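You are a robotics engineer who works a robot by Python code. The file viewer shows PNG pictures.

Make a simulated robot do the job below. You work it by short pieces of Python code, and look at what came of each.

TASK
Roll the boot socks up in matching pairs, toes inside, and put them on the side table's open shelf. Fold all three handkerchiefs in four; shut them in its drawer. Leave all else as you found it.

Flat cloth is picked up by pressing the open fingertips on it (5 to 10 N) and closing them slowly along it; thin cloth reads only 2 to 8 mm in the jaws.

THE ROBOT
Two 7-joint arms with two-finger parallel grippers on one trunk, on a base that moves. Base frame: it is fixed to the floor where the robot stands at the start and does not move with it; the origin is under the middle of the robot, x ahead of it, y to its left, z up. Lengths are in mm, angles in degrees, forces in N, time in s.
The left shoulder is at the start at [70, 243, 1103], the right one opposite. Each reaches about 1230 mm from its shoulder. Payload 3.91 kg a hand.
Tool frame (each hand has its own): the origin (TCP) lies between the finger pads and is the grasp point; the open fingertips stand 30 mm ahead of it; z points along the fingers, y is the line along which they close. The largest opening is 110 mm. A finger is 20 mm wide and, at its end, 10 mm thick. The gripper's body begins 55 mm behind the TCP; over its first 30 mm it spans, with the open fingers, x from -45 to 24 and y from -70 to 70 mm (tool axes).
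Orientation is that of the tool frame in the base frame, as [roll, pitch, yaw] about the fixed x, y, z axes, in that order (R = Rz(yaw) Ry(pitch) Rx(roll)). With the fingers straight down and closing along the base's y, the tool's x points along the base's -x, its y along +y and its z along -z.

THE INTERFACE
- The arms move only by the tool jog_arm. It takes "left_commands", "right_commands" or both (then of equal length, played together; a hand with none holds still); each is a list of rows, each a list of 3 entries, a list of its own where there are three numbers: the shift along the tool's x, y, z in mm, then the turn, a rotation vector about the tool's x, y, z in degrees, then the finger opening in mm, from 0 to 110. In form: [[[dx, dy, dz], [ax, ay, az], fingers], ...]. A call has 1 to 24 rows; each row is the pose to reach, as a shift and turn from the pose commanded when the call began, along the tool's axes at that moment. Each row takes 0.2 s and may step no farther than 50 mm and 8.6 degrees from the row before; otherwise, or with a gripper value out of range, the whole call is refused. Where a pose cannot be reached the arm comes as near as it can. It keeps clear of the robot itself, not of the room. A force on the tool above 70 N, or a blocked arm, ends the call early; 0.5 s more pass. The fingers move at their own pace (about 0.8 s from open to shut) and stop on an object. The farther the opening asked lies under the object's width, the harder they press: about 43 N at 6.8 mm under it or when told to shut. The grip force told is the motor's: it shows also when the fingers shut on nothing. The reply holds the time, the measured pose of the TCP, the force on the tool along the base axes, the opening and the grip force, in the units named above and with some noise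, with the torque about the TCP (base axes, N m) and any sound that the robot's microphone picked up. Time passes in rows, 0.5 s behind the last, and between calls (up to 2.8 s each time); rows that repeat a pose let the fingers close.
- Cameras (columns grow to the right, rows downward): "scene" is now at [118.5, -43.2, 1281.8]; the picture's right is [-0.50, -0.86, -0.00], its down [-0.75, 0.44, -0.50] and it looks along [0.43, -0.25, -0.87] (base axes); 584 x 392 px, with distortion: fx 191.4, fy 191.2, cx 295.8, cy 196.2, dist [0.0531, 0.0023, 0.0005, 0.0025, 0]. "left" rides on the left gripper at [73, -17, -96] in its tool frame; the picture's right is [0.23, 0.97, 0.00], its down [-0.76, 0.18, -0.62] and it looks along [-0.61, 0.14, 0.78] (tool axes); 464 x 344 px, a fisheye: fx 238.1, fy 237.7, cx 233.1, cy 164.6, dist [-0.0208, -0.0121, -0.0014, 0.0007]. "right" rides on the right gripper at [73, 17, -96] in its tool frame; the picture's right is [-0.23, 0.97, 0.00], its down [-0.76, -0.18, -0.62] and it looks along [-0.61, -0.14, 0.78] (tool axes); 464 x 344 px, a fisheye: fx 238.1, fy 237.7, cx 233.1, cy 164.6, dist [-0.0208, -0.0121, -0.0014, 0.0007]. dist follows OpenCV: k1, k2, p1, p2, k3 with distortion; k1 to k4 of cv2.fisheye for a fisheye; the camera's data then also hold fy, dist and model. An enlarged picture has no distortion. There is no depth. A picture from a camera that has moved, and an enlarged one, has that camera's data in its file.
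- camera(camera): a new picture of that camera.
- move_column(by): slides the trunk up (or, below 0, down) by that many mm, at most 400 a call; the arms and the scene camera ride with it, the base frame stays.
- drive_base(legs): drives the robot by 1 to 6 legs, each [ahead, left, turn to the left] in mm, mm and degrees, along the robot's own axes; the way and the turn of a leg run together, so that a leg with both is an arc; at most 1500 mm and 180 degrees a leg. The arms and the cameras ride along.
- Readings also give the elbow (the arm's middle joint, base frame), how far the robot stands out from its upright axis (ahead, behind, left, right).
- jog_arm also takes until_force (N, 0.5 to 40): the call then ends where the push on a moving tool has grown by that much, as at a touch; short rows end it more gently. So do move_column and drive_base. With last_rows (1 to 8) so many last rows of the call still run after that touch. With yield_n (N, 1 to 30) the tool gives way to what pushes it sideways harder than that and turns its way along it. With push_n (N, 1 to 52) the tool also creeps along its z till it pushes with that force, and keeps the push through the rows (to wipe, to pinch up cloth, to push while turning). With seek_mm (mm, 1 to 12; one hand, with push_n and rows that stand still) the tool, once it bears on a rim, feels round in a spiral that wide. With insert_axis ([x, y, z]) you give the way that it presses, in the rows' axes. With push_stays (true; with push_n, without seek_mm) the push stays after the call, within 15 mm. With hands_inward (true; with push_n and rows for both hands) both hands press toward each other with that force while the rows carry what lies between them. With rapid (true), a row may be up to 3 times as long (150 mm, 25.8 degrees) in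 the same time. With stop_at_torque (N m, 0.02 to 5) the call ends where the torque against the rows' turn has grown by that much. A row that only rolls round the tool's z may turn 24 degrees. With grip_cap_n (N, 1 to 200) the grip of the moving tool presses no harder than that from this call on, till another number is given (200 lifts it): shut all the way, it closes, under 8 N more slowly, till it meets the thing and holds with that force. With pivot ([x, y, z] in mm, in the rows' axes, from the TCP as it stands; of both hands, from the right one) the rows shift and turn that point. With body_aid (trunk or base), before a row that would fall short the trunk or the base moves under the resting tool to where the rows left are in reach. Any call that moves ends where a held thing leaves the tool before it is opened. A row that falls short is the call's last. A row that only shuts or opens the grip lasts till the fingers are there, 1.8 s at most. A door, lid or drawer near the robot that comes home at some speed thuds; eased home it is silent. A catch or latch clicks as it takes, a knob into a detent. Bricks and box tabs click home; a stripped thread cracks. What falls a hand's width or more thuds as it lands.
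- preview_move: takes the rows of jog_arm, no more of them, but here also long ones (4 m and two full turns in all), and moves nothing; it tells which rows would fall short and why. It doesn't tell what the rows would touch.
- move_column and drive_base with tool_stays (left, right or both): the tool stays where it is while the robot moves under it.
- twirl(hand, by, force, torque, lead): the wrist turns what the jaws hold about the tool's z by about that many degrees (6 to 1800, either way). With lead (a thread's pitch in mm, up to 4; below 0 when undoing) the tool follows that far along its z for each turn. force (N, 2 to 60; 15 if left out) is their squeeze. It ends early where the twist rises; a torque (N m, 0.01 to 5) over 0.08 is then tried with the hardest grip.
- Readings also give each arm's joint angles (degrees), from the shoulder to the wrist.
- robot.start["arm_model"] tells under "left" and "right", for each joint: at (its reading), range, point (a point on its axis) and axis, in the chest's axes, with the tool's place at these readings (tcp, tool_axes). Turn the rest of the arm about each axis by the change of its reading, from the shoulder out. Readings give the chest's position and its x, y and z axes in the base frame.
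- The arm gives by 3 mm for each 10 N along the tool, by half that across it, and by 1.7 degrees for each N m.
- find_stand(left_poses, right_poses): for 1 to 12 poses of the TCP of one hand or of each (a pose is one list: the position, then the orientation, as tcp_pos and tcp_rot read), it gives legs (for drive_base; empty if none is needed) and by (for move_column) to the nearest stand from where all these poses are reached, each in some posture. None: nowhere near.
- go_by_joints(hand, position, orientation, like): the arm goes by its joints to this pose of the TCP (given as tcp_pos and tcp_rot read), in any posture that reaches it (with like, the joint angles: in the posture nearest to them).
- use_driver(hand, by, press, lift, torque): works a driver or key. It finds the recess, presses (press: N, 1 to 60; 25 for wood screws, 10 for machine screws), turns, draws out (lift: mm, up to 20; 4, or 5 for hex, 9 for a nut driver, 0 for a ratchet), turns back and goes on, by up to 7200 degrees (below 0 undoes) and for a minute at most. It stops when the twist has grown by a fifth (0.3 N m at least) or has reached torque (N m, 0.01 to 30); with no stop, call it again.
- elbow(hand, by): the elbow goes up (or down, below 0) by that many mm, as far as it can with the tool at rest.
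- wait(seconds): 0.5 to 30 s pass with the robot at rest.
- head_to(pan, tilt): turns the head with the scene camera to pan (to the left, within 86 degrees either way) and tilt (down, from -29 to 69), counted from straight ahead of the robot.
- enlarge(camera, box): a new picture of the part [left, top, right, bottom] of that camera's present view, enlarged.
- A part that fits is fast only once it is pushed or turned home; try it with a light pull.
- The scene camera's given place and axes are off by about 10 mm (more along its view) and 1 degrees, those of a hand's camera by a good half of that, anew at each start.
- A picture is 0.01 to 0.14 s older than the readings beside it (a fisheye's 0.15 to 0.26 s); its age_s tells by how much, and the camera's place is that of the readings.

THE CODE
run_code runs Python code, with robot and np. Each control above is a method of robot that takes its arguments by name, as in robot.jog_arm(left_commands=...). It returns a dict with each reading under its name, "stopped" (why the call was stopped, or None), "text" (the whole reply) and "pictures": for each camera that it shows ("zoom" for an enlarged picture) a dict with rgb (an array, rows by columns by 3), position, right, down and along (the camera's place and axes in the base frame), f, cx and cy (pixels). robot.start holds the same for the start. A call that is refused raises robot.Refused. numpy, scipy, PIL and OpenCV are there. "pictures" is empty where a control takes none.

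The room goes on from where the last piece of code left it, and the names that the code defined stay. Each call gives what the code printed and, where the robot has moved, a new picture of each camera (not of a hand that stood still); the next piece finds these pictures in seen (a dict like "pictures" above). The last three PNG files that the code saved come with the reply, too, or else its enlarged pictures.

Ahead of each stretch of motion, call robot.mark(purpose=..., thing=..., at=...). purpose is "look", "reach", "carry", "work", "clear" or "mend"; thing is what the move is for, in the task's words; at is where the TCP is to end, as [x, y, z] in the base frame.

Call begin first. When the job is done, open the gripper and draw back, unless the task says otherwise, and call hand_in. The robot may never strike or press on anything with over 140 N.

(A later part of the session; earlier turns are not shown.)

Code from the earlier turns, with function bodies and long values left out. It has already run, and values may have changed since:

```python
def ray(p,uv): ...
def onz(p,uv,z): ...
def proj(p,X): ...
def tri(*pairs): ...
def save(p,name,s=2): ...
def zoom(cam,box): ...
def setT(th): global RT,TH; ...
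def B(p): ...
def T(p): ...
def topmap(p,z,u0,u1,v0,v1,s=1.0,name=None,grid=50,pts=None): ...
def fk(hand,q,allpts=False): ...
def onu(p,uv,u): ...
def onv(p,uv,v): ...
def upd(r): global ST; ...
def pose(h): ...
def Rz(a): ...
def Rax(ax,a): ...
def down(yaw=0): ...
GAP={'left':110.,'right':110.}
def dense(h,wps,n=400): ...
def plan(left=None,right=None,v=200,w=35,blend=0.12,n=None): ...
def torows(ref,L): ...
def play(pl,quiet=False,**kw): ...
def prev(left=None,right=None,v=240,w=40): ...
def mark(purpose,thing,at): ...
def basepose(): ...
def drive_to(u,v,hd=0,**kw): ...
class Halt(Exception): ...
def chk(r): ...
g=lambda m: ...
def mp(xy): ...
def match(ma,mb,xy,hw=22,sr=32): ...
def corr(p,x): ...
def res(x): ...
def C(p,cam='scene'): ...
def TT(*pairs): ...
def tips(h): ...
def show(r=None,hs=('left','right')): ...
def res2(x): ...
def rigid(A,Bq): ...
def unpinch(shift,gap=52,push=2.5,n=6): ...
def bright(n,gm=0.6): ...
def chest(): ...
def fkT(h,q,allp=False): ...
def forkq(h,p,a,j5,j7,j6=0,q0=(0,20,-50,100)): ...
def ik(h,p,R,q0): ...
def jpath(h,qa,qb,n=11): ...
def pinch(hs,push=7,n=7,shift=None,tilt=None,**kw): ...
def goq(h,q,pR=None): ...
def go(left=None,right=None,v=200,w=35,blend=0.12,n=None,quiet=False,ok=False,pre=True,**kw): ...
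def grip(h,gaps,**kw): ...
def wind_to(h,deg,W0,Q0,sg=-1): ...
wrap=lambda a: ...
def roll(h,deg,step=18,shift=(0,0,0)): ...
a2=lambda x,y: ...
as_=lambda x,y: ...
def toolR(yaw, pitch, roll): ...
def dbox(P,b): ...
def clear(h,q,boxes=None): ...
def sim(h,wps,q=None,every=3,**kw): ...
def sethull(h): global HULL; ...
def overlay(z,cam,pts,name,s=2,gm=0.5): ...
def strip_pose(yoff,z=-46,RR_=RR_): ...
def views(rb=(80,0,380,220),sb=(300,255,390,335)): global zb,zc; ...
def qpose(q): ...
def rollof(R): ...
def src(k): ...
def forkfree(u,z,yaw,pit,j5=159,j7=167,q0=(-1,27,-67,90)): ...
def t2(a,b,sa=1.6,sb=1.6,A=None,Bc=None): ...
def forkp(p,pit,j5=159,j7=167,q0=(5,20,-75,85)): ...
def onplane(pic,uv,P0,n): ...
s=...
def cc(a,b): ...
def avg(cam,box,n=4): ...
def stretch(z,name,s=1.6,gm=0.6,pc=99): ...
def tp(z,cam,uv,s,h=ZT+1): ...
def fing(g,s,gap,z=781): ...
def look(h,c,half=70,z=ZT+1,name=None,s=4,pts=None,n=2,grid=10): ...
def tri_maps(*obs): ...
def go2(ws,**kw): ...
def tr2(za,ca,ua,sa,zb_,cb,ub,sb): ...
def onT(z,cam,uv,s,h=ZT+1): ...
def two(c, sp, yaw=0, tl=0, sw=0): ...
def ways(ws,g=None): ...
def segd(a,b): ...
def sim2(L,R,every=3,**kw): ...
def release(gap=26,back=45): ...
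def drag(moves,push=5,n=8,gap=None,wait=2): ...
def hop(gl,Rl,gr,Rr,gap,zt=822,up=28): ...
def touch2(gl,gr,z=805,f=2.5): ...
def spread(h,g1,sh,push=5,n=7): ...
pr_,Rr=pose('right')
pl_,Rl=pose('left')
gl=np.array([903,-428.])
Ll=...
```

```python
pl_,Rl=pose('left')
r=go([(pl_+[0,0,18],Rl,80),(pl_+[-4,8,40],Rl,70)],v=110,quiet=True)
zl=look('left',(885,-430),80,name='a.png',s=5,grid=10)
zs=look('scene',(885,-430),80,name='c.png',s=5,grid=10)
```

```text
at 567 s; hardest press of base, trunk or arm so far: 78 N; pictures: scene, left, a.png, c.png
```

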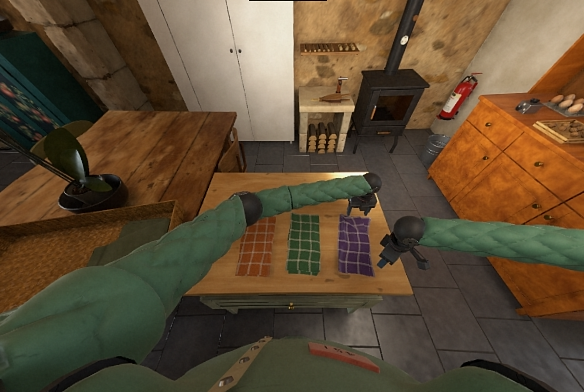

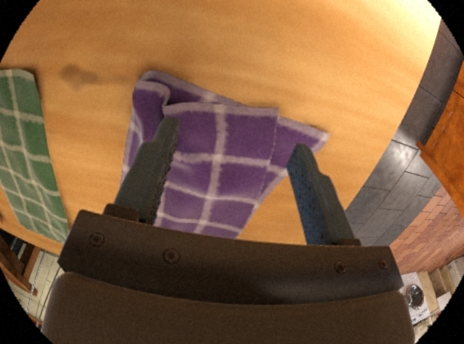

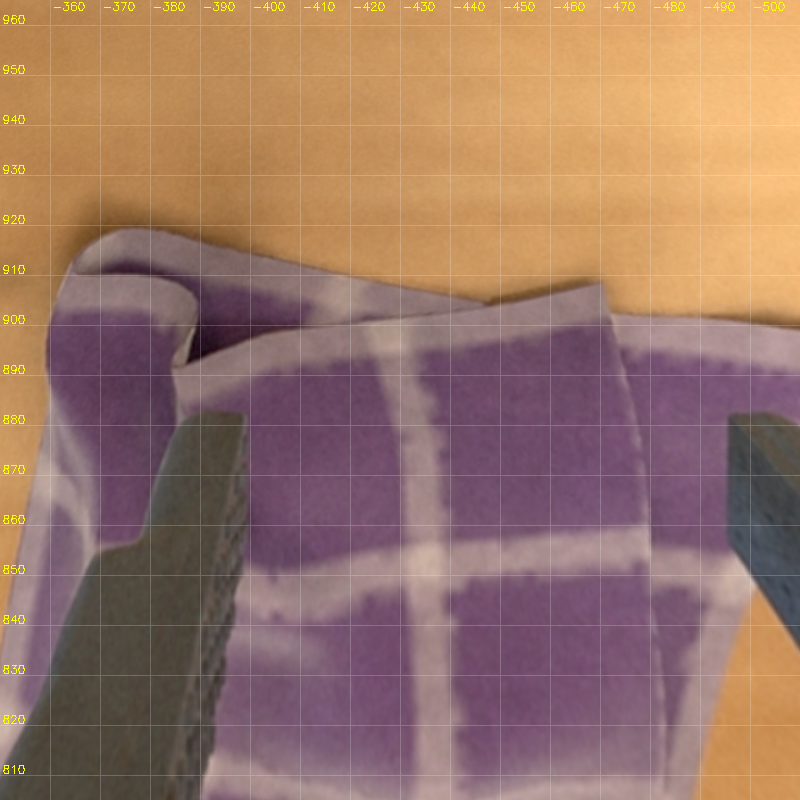

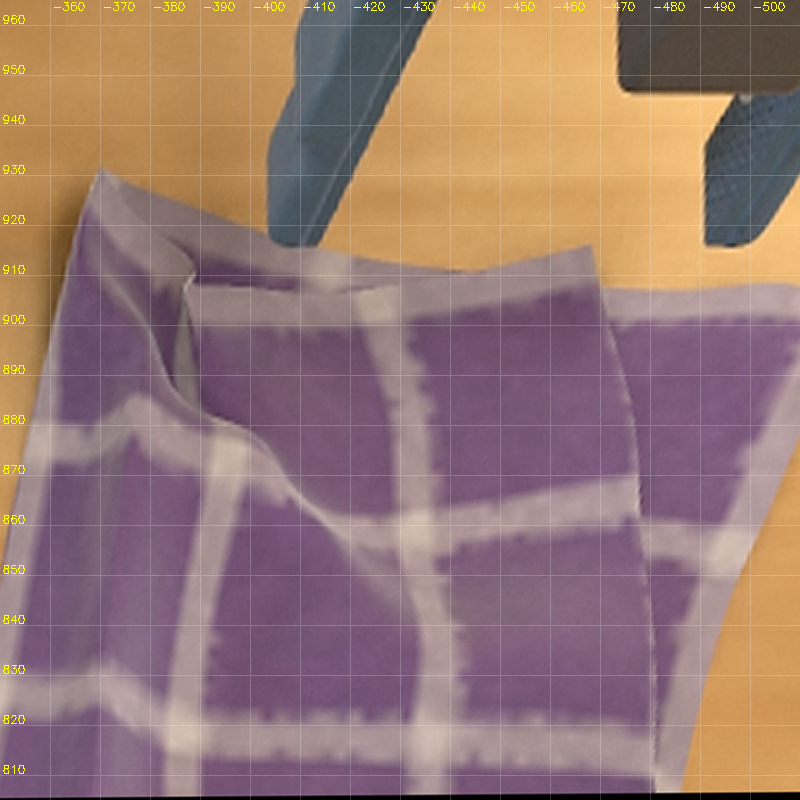

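```python
gl=np.array([899,-374.]);Rt=down(-180)@Rax([1,0,0],-3.0);print(Rt[:,1],Rt[:,2])
mark('mend','purple handkerchief',np.r_[gl+[0,-40],812])
r=go([(np.r_[gl+[0,-20],856],Rt,10),(np.r_[gl,848],Rt,0),(np.r_[gl,822],Rt,0)],v=80,quiet=True)
r=go([(np.r_[gl+[0,-1.5],806],)],v=20,until_force=3,ok=True)
r=spread('left',84,42,push=5,n=8)
zl=look('left',(880,-430),95,name='a.png',s=4,grid=20)
zs=look('scene',(770,-410),170,name='c.png',s=2.4,grid=50)
```

```text
[ 0.  -1.   0.1] [ 0.  -0.1 -1. ]
STOPPED: stopped in row 6 (left hand): the force on the tool changed by as much as was asked; the commanded pose now lies on the row's line, as far along as the tool got
left t 570.8 p [ 898.9 -375.   812.9] z [0.0, -0.05, -1.0] y [-0.0, -1.0, 0.05] F [-0.7  0.3  0.7] gap 0.0 gf 30.3 q [52, 3, -83, 76, 53, -82, -108] elb [ 707.  100. 1077.]
left t 573.1 p [ 899.1 -416.   814.4] z [0.0, -0.05, -1.0] y [-0.0, -1.0, 0.05] F [-0.4  1.9  5.2] gap 83.7 gf 0.5 q [53, -1, -83, 71, 53, -82, -108] elb [ 707.   58. 1081.]
at 573 s; hardest press of base, trunk or arm so far: 78 N; pictures: scene, left, a.png, c.png
```

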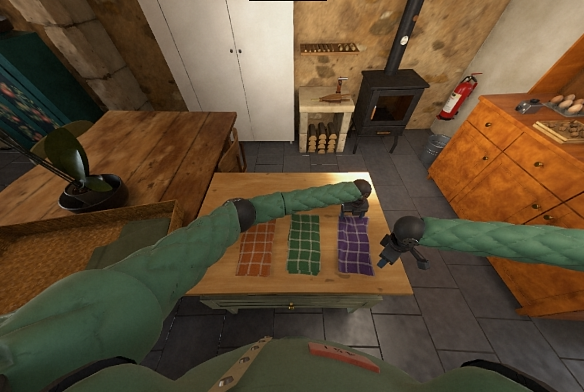

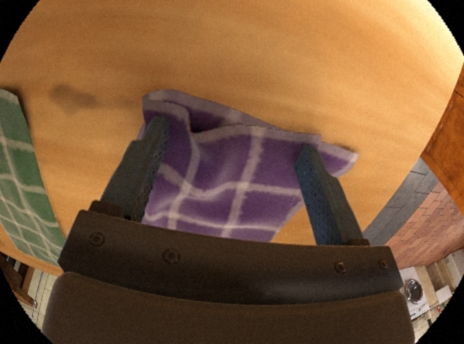

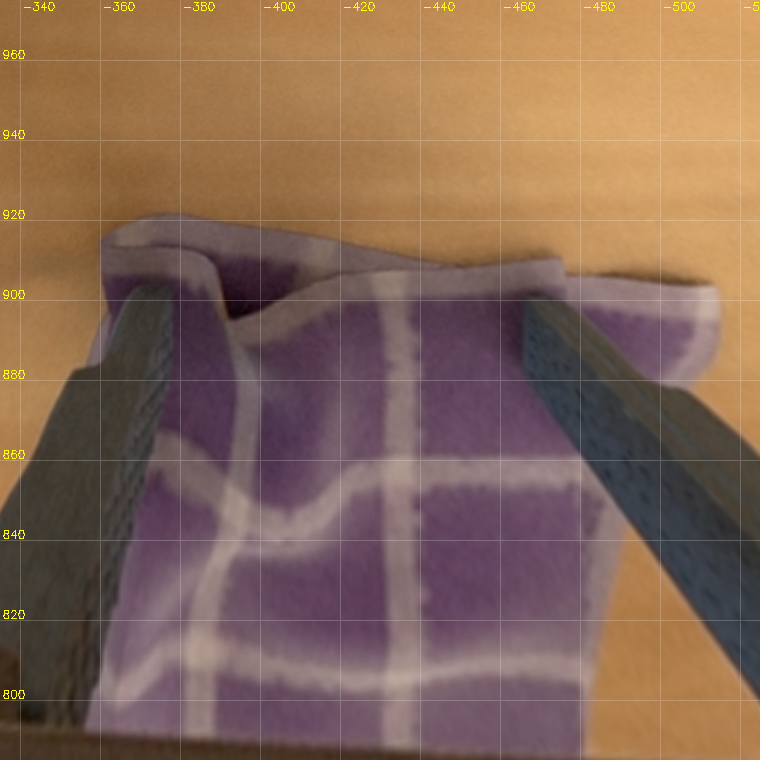

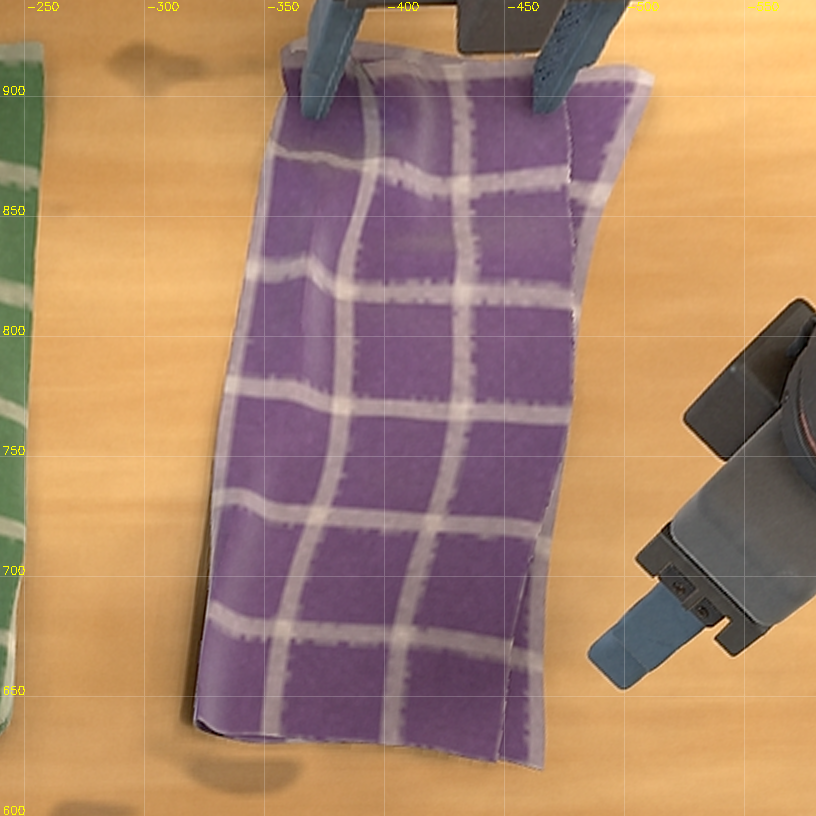

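```python
import inspect
z=look('scene',(780,-180),half=380,name='a.png',s=1.3,grid=50)
z2=look('left',(870,-420),half=110,name='b.png',s=4)
z3=look('right',(720,-430),half=130,name='c.png',s=3.5)
print(pose('left'),pose('right'))
```

```text
(array([ 899.1, -416. ,  814.4]), array([[ 1., -0.,  0.],
       [-0., -1., -0.],
       [ 0.,  0., -1.]])) (array([ 655.1, -480.1,  905.2]), array([[-0.7, -0.7, -0. ],
       [-0.7,  0.7, -0. ],
       [ 0. , -0. , -1. ]]))
at 573 s; hardest press of base, trunk or arm so far: 78 N; pictures: a.png, b.png, c.png
```

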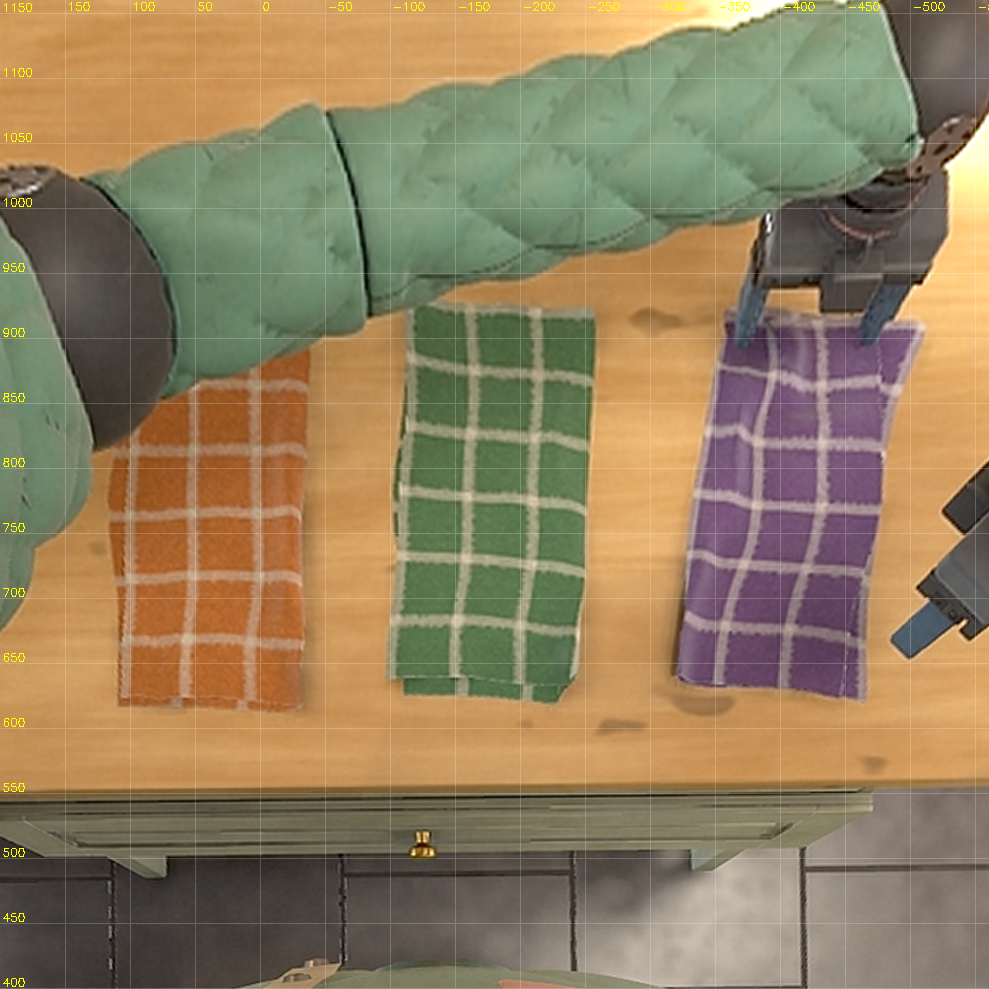

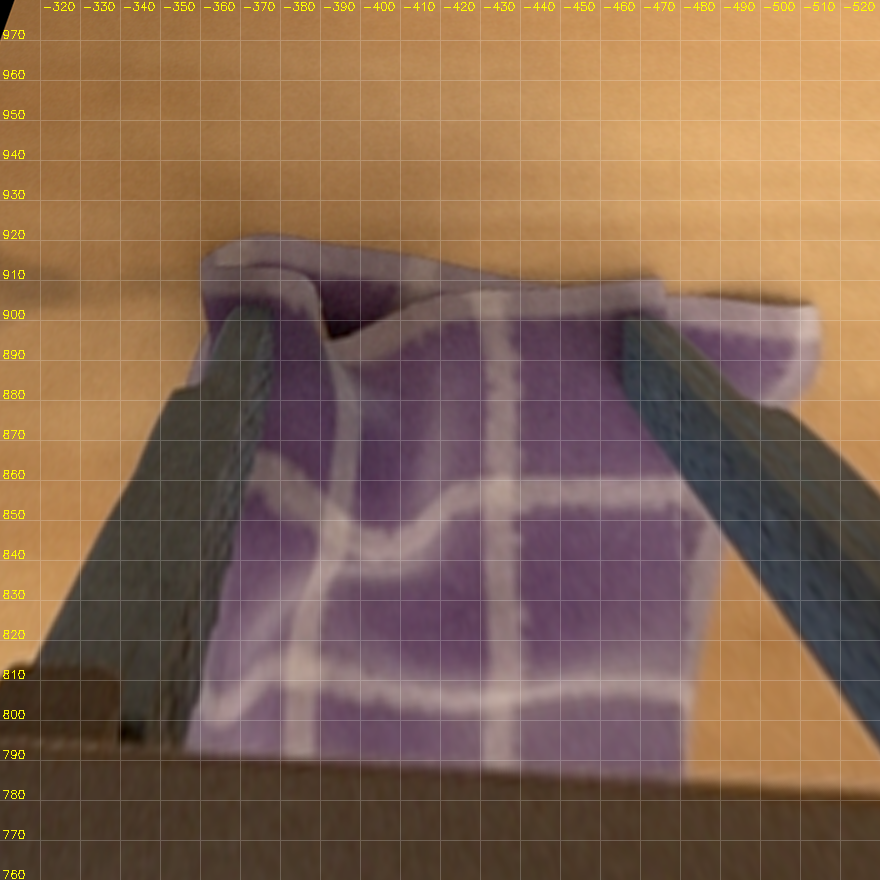

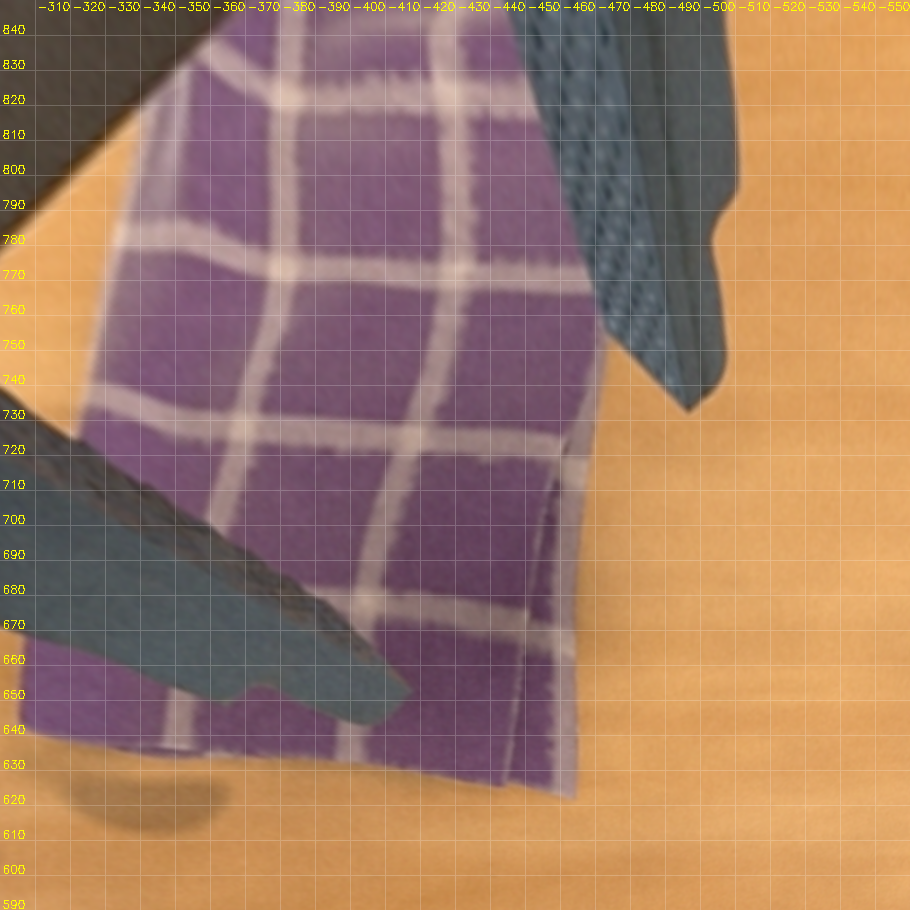

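```python
mark('mend','purple handkerchief',(899,-429,812))
rows=[[[0,0.8,0],[1.5,0,0],84],[[0,1.6,0],[3,0,0],84],[[0,1.6,0],[3,0,0],84],[[0,1.6,0],[3,0,0],84]]+[[[0,1.6+12.5*x,0],[3,0,0],84+25*x] for x in (0.17,0.34,0.51,0.68,0.85,1.0)]
r=upd(robot.jog_arm(left_commands=rows,push_n=6));GAP['left']=109;show(r,('left',))
z2=look('left',(870,-430),half=110,name='b.png',s=4)
zs=look('scene',(770,-410),170,name='c.png',s=2.4,grid=50)
```

```text
left t 575.5 p [ 898.8 -430.5  812.3] z [0.0, 0.0, -1.0] y [-0.0, -1.0, -0.0] F [-0.6  2.1  5.5] gap 108.2 gf 0.2 q [53, -4, -84, 68, 52, -83, -108] elb [ 708.   34. 1086.]
at 576 s; hardest press of base, trunk or arm so far: 78 N; pictures: scene, left, b.png, c.png
```

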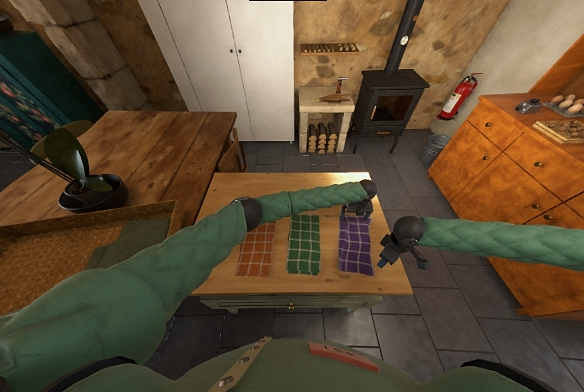

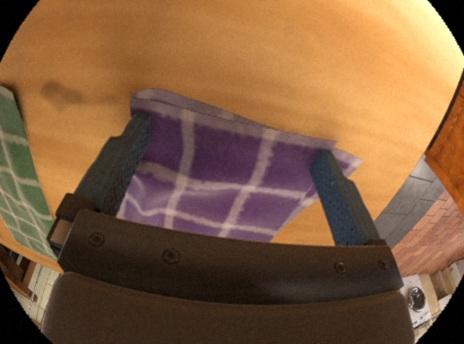

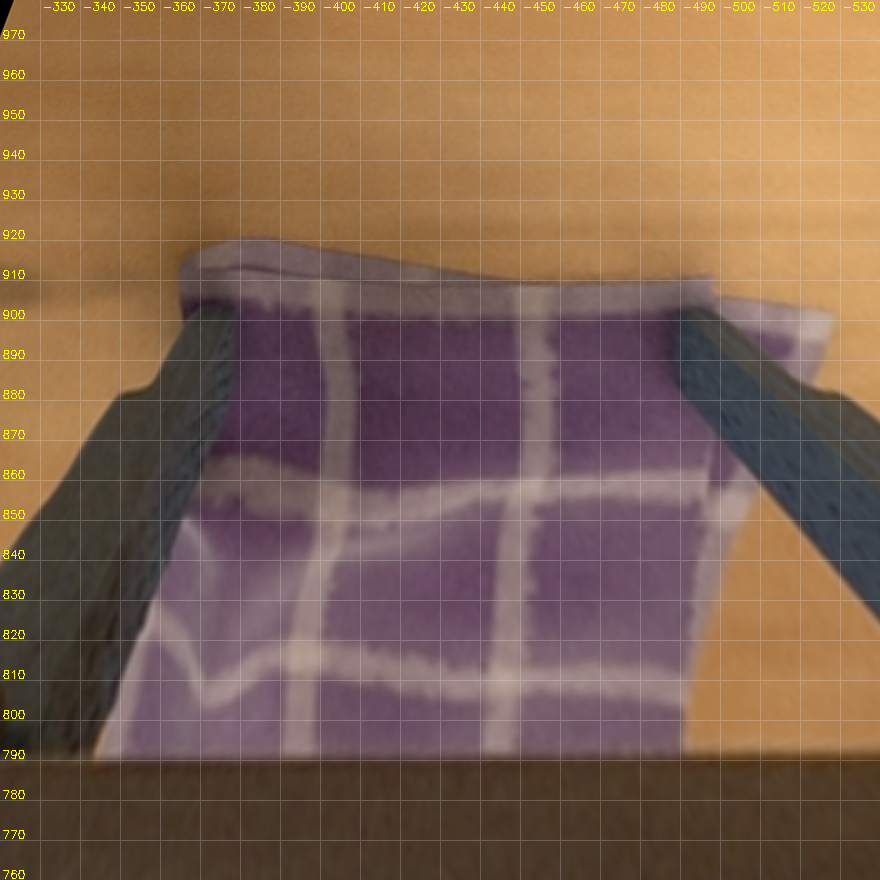

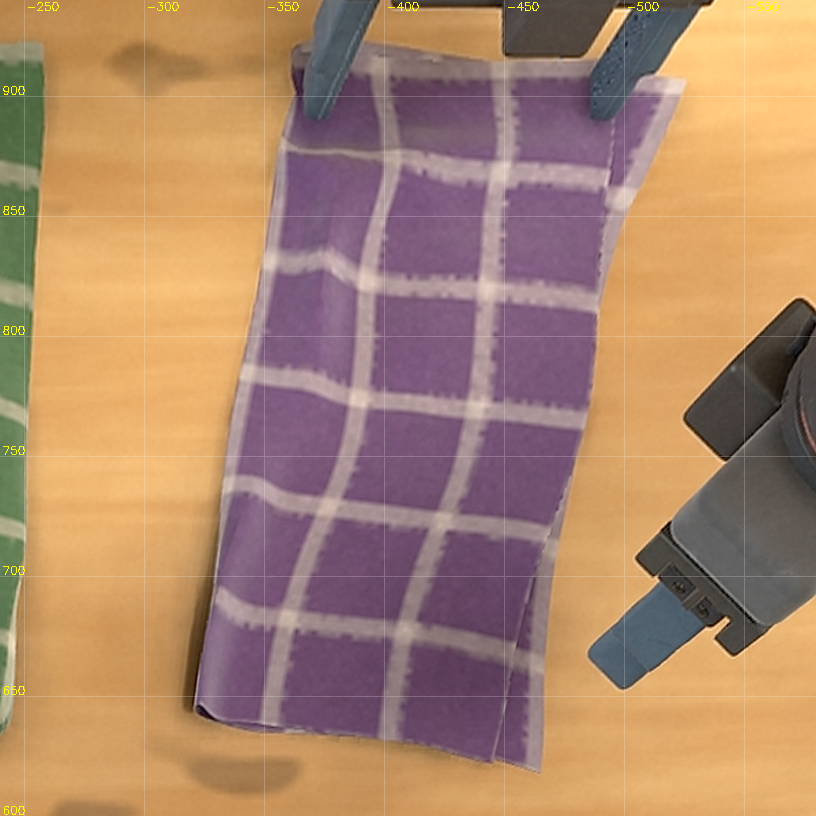

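```python
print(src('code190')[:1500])
pl_,Rl=pose('left');pr_,Rr=pose('right')
c=np.array([773.5,-411.]);yw=-6.5;sp=113
a,b=two(np.r_[c,880],sp+30,yw,0,2);a2,b2=two(np.r_[c,842],sp,yw,0,2)
L=[(pl_+[0,0,28],Rl,109),(np.array([870,-405,885.]),down(-155),90),a+(62,),a2+(62,)]
R=[(pr_+[3,0,0],Rr,62),(np.array([700,-495,900.]),down(60),62),b+(62,),b2+(62,)]
sim2(L,R,every=2,v=160,w=60)
print(a2[0],b2[0])
```

```text
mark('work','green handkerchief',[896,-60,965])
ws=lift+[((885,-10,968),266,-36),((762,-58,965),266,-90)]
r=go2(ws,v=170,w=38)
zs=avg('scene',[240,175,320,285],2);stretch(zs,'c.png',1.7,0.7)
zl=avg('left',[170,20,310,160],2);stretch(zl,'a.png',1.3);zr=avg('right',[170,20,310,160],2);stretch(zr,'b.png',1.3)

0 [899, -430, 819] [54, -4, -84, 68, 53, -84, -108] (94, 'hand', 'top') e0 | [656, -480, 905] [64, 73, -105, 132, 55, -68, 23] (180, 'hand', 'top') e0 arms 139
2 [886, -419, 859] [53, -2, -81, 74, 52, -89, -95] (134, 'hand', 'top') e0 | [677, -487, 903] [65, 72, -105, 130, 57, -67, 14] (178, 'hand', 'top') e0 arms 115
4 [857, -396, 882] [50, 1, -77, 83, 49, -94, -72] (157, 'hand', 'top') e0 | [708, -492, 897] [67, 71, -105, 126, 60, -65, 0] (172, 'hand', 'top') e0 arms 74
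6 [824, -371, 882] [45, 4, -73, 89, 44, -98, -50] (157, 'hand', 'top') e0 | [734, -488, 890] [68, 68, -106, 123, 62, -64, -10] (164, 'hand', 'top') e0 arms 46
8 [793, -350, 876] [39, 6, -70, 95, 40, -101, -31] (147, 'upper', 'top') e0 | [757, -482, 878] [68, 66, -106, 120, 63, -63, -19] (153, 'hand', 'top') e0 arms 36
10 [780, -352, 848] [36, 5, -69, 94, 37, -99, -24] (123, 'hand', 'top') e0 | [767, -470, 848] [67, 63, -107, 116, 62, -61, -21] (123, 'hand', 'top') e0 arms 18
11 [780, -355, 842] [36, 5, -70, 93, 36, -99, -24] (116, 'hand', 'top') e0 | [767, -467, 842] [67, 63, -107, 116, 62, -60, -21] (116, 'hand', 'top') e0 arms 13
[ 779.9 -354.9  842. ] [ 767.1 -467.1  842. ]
at 576 s; hardest press of base, trunk or arm so far: 78 N; pictures: none, as the robot has not moved
```

```python
mark('reach','purple handkerchief',np.r_[a2[0][:2],812])
r=go(L,R,v=160,w=60)
s=(Rz(yw)@[1,0,0])[:2]
zl=look('left',a2[0][:2],70,name='a.png',s=5,pts=fing(a2[0][:2],s,62))
zr=look('right',b2[0][:2],70,name='b.png',s=5,pts=fing(b2[0][:2],s,62))
zs=look('scene',(770,-410),170,name='c.png',s=2.4,grid=50)
```

```text
Traceback (most recent call last):
  File "code211", line 2, in <module>
    r=go(L,R,v=160,w=60)
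  File "code36", line 8, in go
    r=play(pl,quiet,**kw)
  File "code6", line 59, in play
    r=upd(robot.jog_arm(**a,**kw))
          ~~~~~~~~~~~~~^^^^^^^^^^
Refused: row 4 steps farther than a row can; nothing moved
at 576 s; hardest press of base, trunk or arm so far: 78 N; pictures: scene
```

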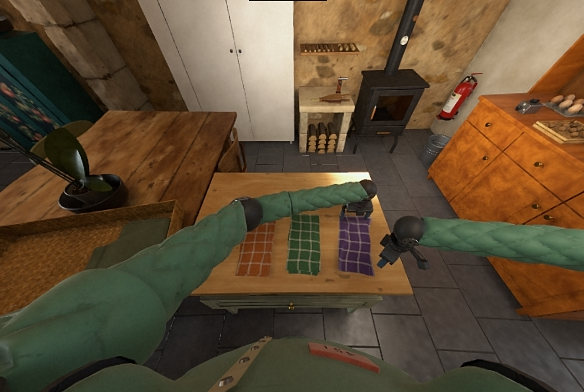

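```python
r=go(L,R,v=160,w=40)
s=(Rz(yw)@[1,0,0])[:2]
zl=look('left',a2[0][:2],70,name='a.png',s=5,pts=fing(a2[0][:2],s,62))
zr=look('right',b2[0][:2],70,name='b.png',s=5,pts=fing(b2[0][:2],s,62))
zs=look('scene',(770,-410),170,name='c.png',s=2.4,grid=50)
```

```text
left t 579.3 p [ 779.2 -355.2  839.7] z [-0.0, -0.03, -1.0] y [0.99, -0.11, 0.0] F [-0.4  0.2 -0.1] gap 61.6 gf 0.1 q [36, 5, -70, 94, 37, -98, -24] elb [605. 124. 974.]
right t 579.3 p [ 766.8 -467.2  842.3] z [0.01, 0.04, -1.0] y [-0.99, 0.11, -0.0] F [ 0.  -0.9  0.9] gap 62.4 gf 0.1 q [66, 63, -106, 117, 61, -61, -21] elb [ 530. -843. 1282.]
at 579 s; hardest press of base, trunk or arm so far: 78 N; pictures: scene, right, left, a.png, b.png, c.png
```

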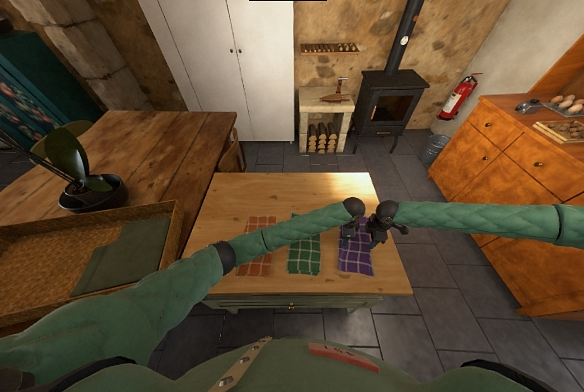

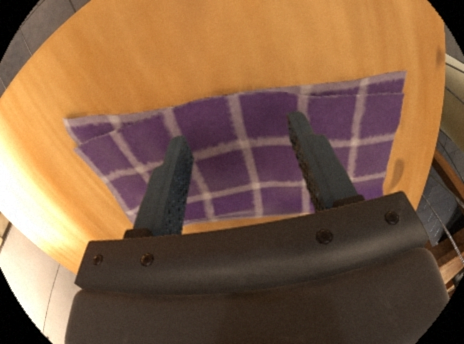

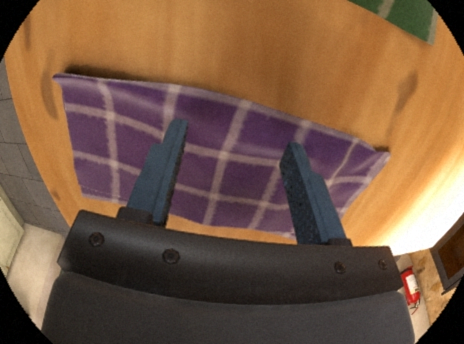

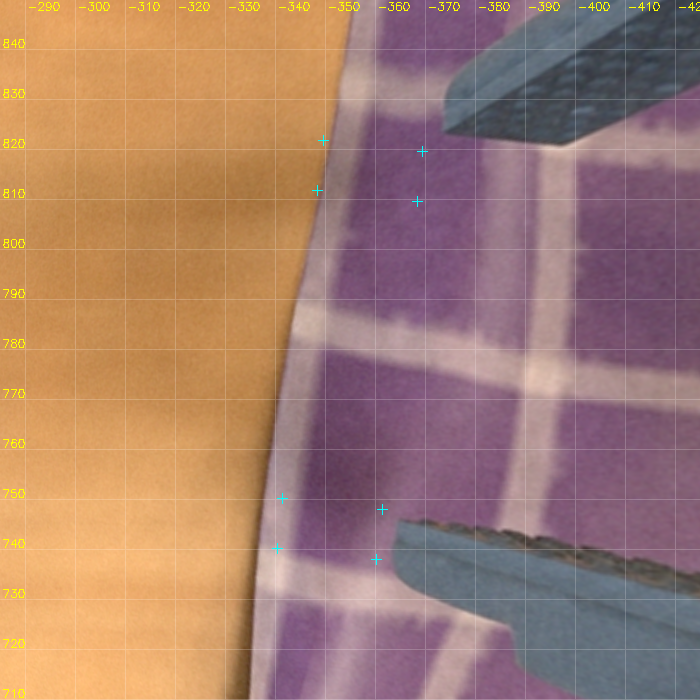

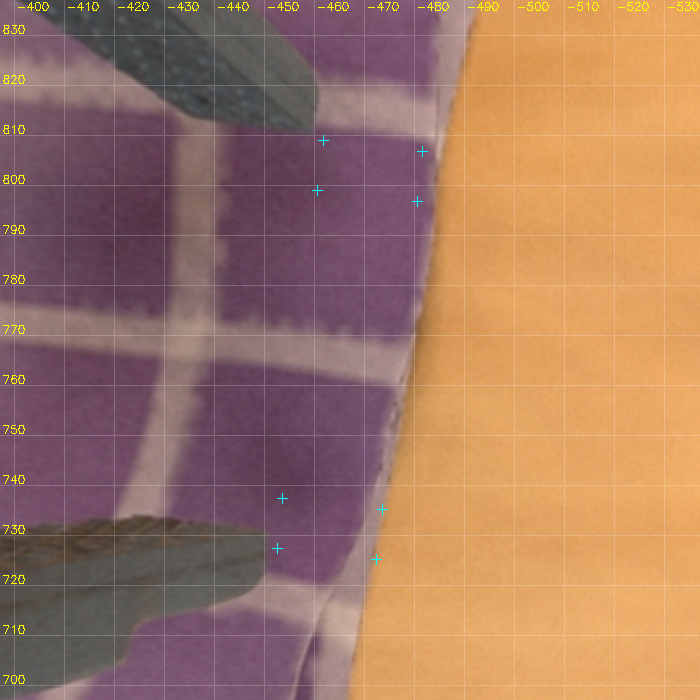

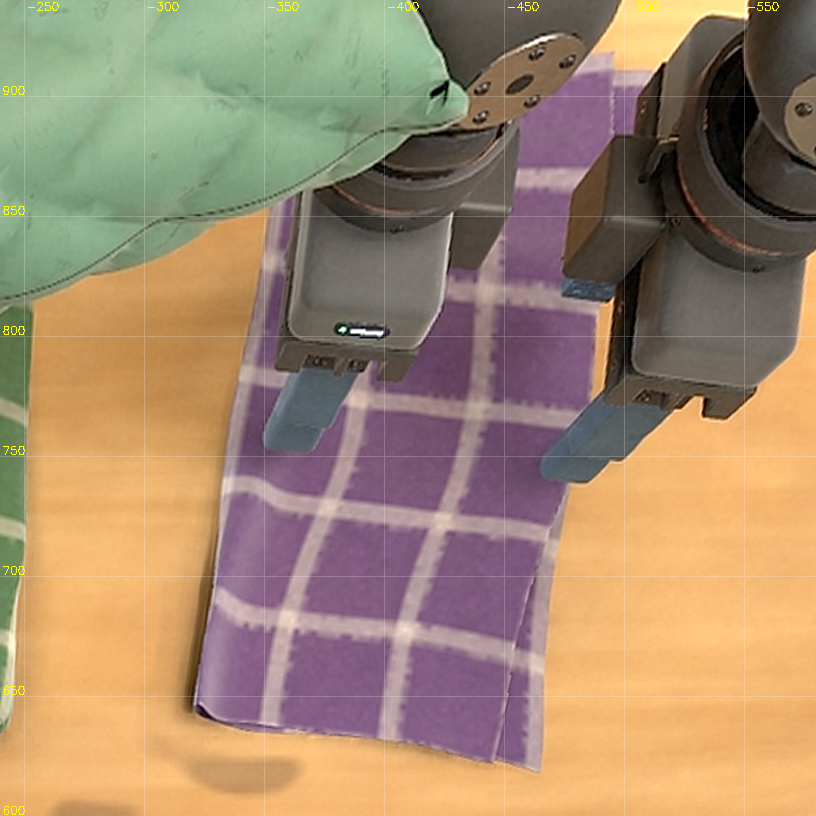

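```python
gl=np.array([781,-353.]);gr=np.array([766,-463.])
r=go([(np.r_[gl,826],)],[(np.r_[gr,826],)],v=60,quiet=True)
r=touch2(gl,gr,z=806)
r=pinch(('left','right'),push=7,n=8)
zl=avg('left',[130,20,350,200],2);stretch(zl,'a.png',1.3);zr=avg('right',[130,20,350,200],2);stretch(zr,'b.png',1.3)
zs=look('scene',(770,-410),170,name='c.png',s=2.4,grid=50)
```

```text
STOPPED: stopped in row 7 (right hand): the force on the tool changed by as much as was asked; the commanded pose now lies on the row's line, as far along as the tool got
left t 582.1 p [ 780.7 -352.9  812.4] z [-0.01, -0.03, -1.0] y [0.99, -0.11, -0.0] F [-0.5  0.4  0.2] gap 61.6 gf 0.2 q [35, 6, -71, 92, 36, -96, -25] elb [598. 125. 970.]
right t 582.1 p [ 766.1 -462.9  812.8] z [0.01, 0.04, -1.0] y [-0.99, 0.12, -0.0] F [-0.2 -0.6  1.1] gap 62.4 gf 0.0 q [64, 61, -107, 114, 59, -59, -20] elb [ 538. -835. 1266.]
left t 586.3 p [ 780.8 -353.3  812.6] z [-0.01, -0.03, -1.0] y [0.99, -0.11, -0.0] F [-1.1 -0.7  6.1] gap 7.6 gf 31.1 q [35, 6, -71, 91, 36, -96, -24] elb [598. 124. 970.]
right t 586.3 p [ 767.  -462.2  812.3] z [0.01, 0.03, -1.0] y [-0.99, 0.11, -0.0] F [-0.7 -1.   6.7] gap 10.2 gf 42.0 q [64, 61, -106, 114, 59, -60, -20] elb [ 539. -833. 1265.]
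at 586 s; hardest press of base, trunk or arm so far: 78 N; pictures: scene, right, left, a.png, b.png, c.png
```

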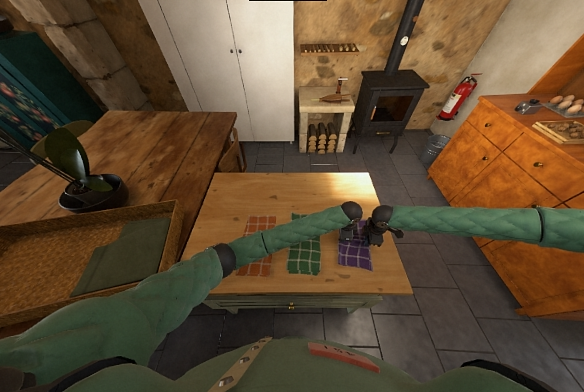

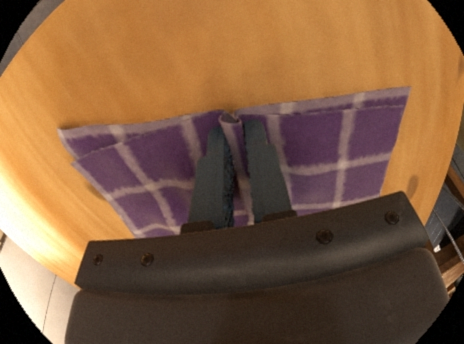

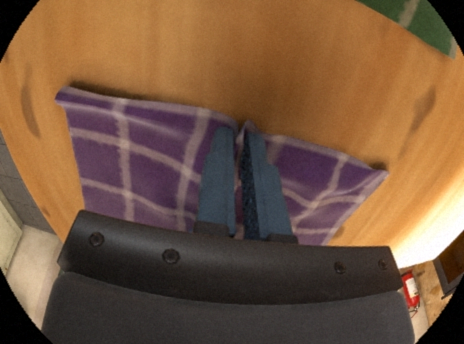

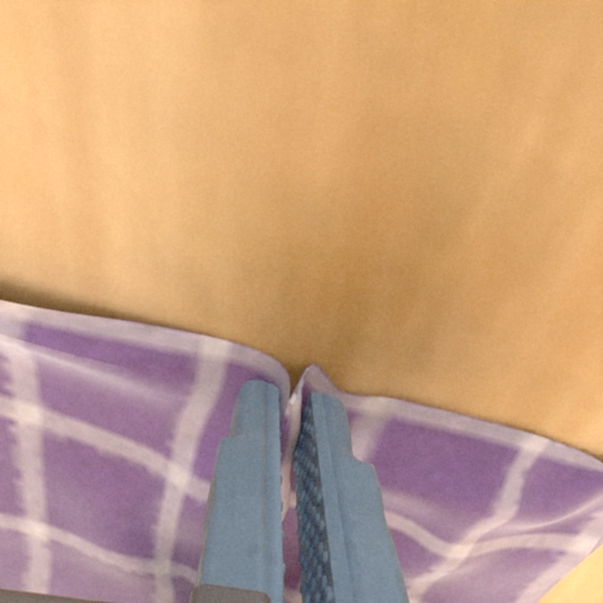

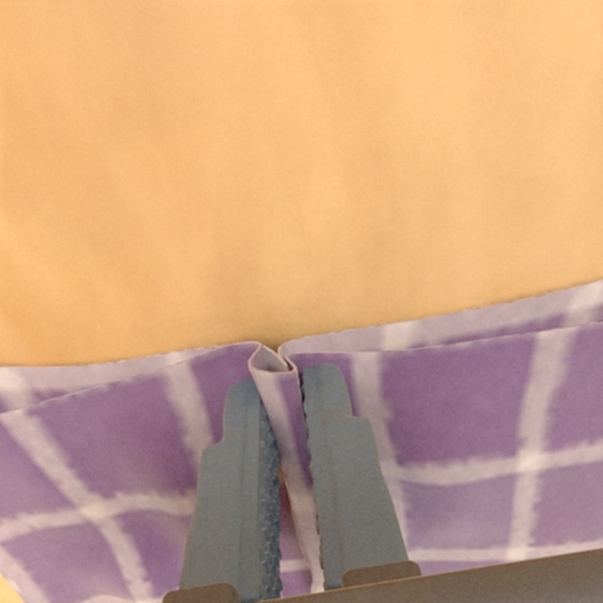

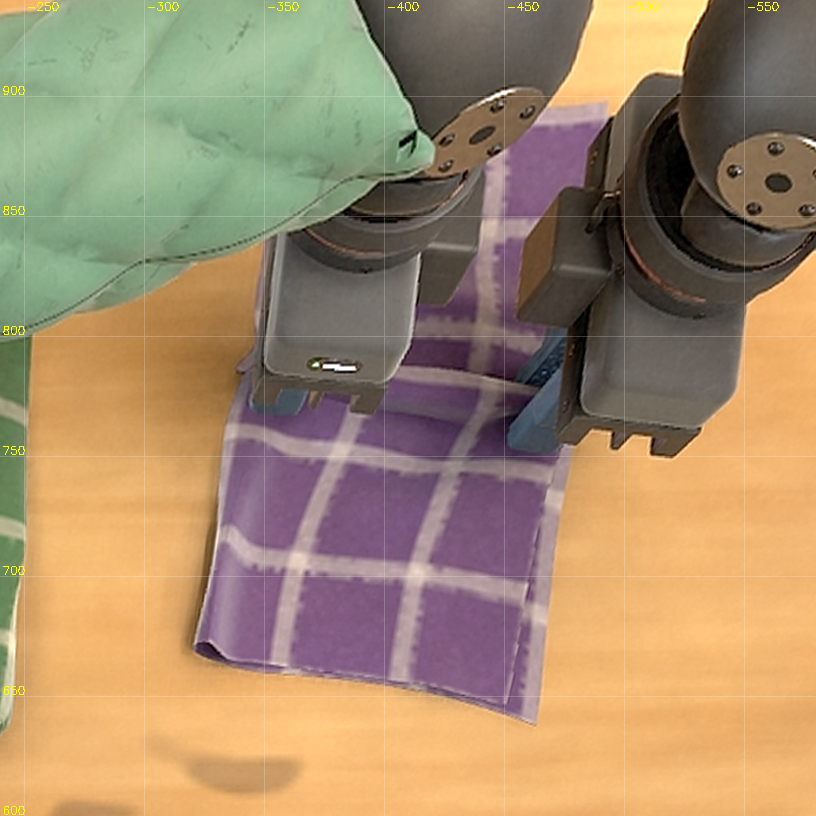

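```python
pl_,Rl=pose('left');pr_,Rr=pose('right');c=(pl_+pr_)/2;d=pl_-pr_;sp=np.linalg.norm(d[:2]);yw=np.degrees(np.arctan2(-d[0],d[1]));print(c,sp,yw)
mark('work','purple handkerchief',[800,-353,965])
ws=[((c[0],c[1],850),sp,-7,0,2),((c[0]+6,c[1],915),sp,-5,0,2),((797,c[1],968),sp,0,0,2)]
r=go2(ws,v=110,w=30)
zs=avg('scene',[315,200,405,290],2);stretch(zs,'c.png',1.7,0.7)
zl=avg('left',[130,20,350,200],2);stretch(zl,'a.png',1.3);zr=avg('right',[130,20,350,200],2);stretch(zr,'b.png',1.3)
```

```text
[ 773.9 -407.7  812.5] 109.73686709579412 -7.1980260206301265
left t 588.7 p [ 796.3 -352.3  964.9] z [0.01, -0.04, -1.0] y [1.0, 0.0, 0.01] F [-0.1 -2.1  0.2] gap 3.1 gf 13.0 q [48, 7, -73, 101, 49, -103, -9] elb [ 685.  138. 1050.]
right t 588.7 p [ 796.5 -463.3  965.8] z [-0.0, 0.04, -1.0] y [-1.0, -0.0, 0.0] F [0.2 1.6 0. ] gap 10.2 gf 41.8 q [75, 66, -102, 122, 71, -70, -30] elb [ 523. -857. 1330.]
at 589 s; hardest press of base, trunk or arm so far: 78 N; pictures: scene, right, left, c.png, a.png, b.png
```

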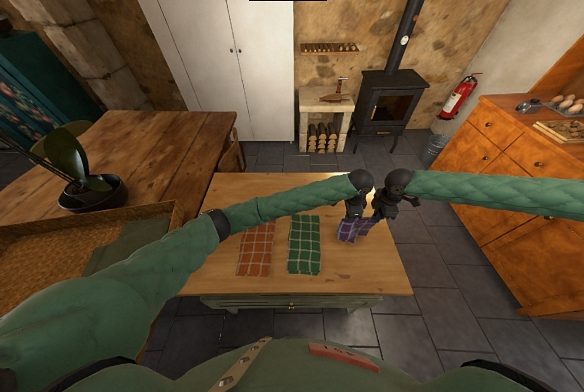

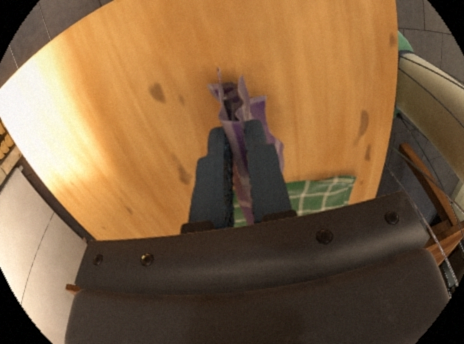

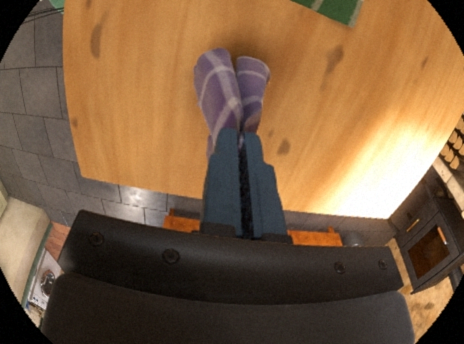

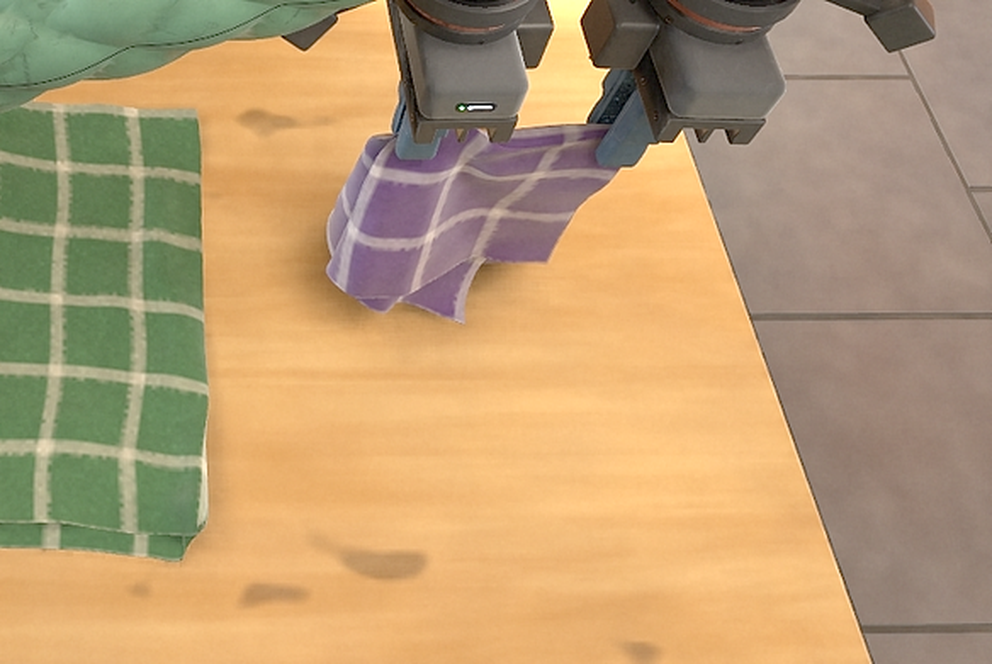

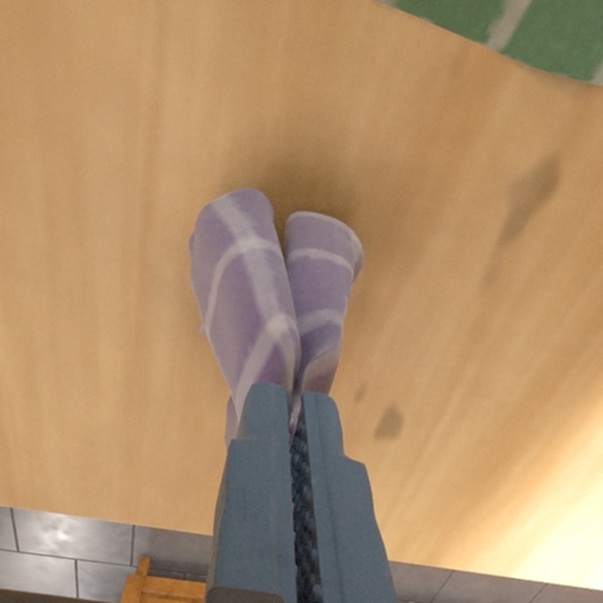

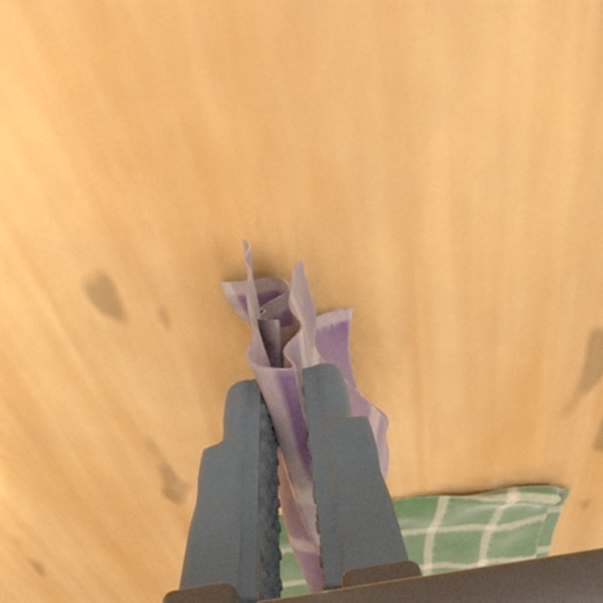

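```python
zs=avg('scene',[330,208,386,252],4);stretch(zs,'c.png',1.8,0.6)
zr=avg('right',[195,60,295,180],4);stretch(zr,'b.png',2.2,0.55)
zl=avg('left',[180,35,290,165],4);stretch(zl,'a.png',2,0.55)
print(zs['rgb'].shape,zr['rgb'].shape)
```

```text
(391, 584, 3) (464, 464, 3)
at 590 s; hardest press of base, trunk or arm so far: 78 N; pictures: c.png, b.png, a.png
```

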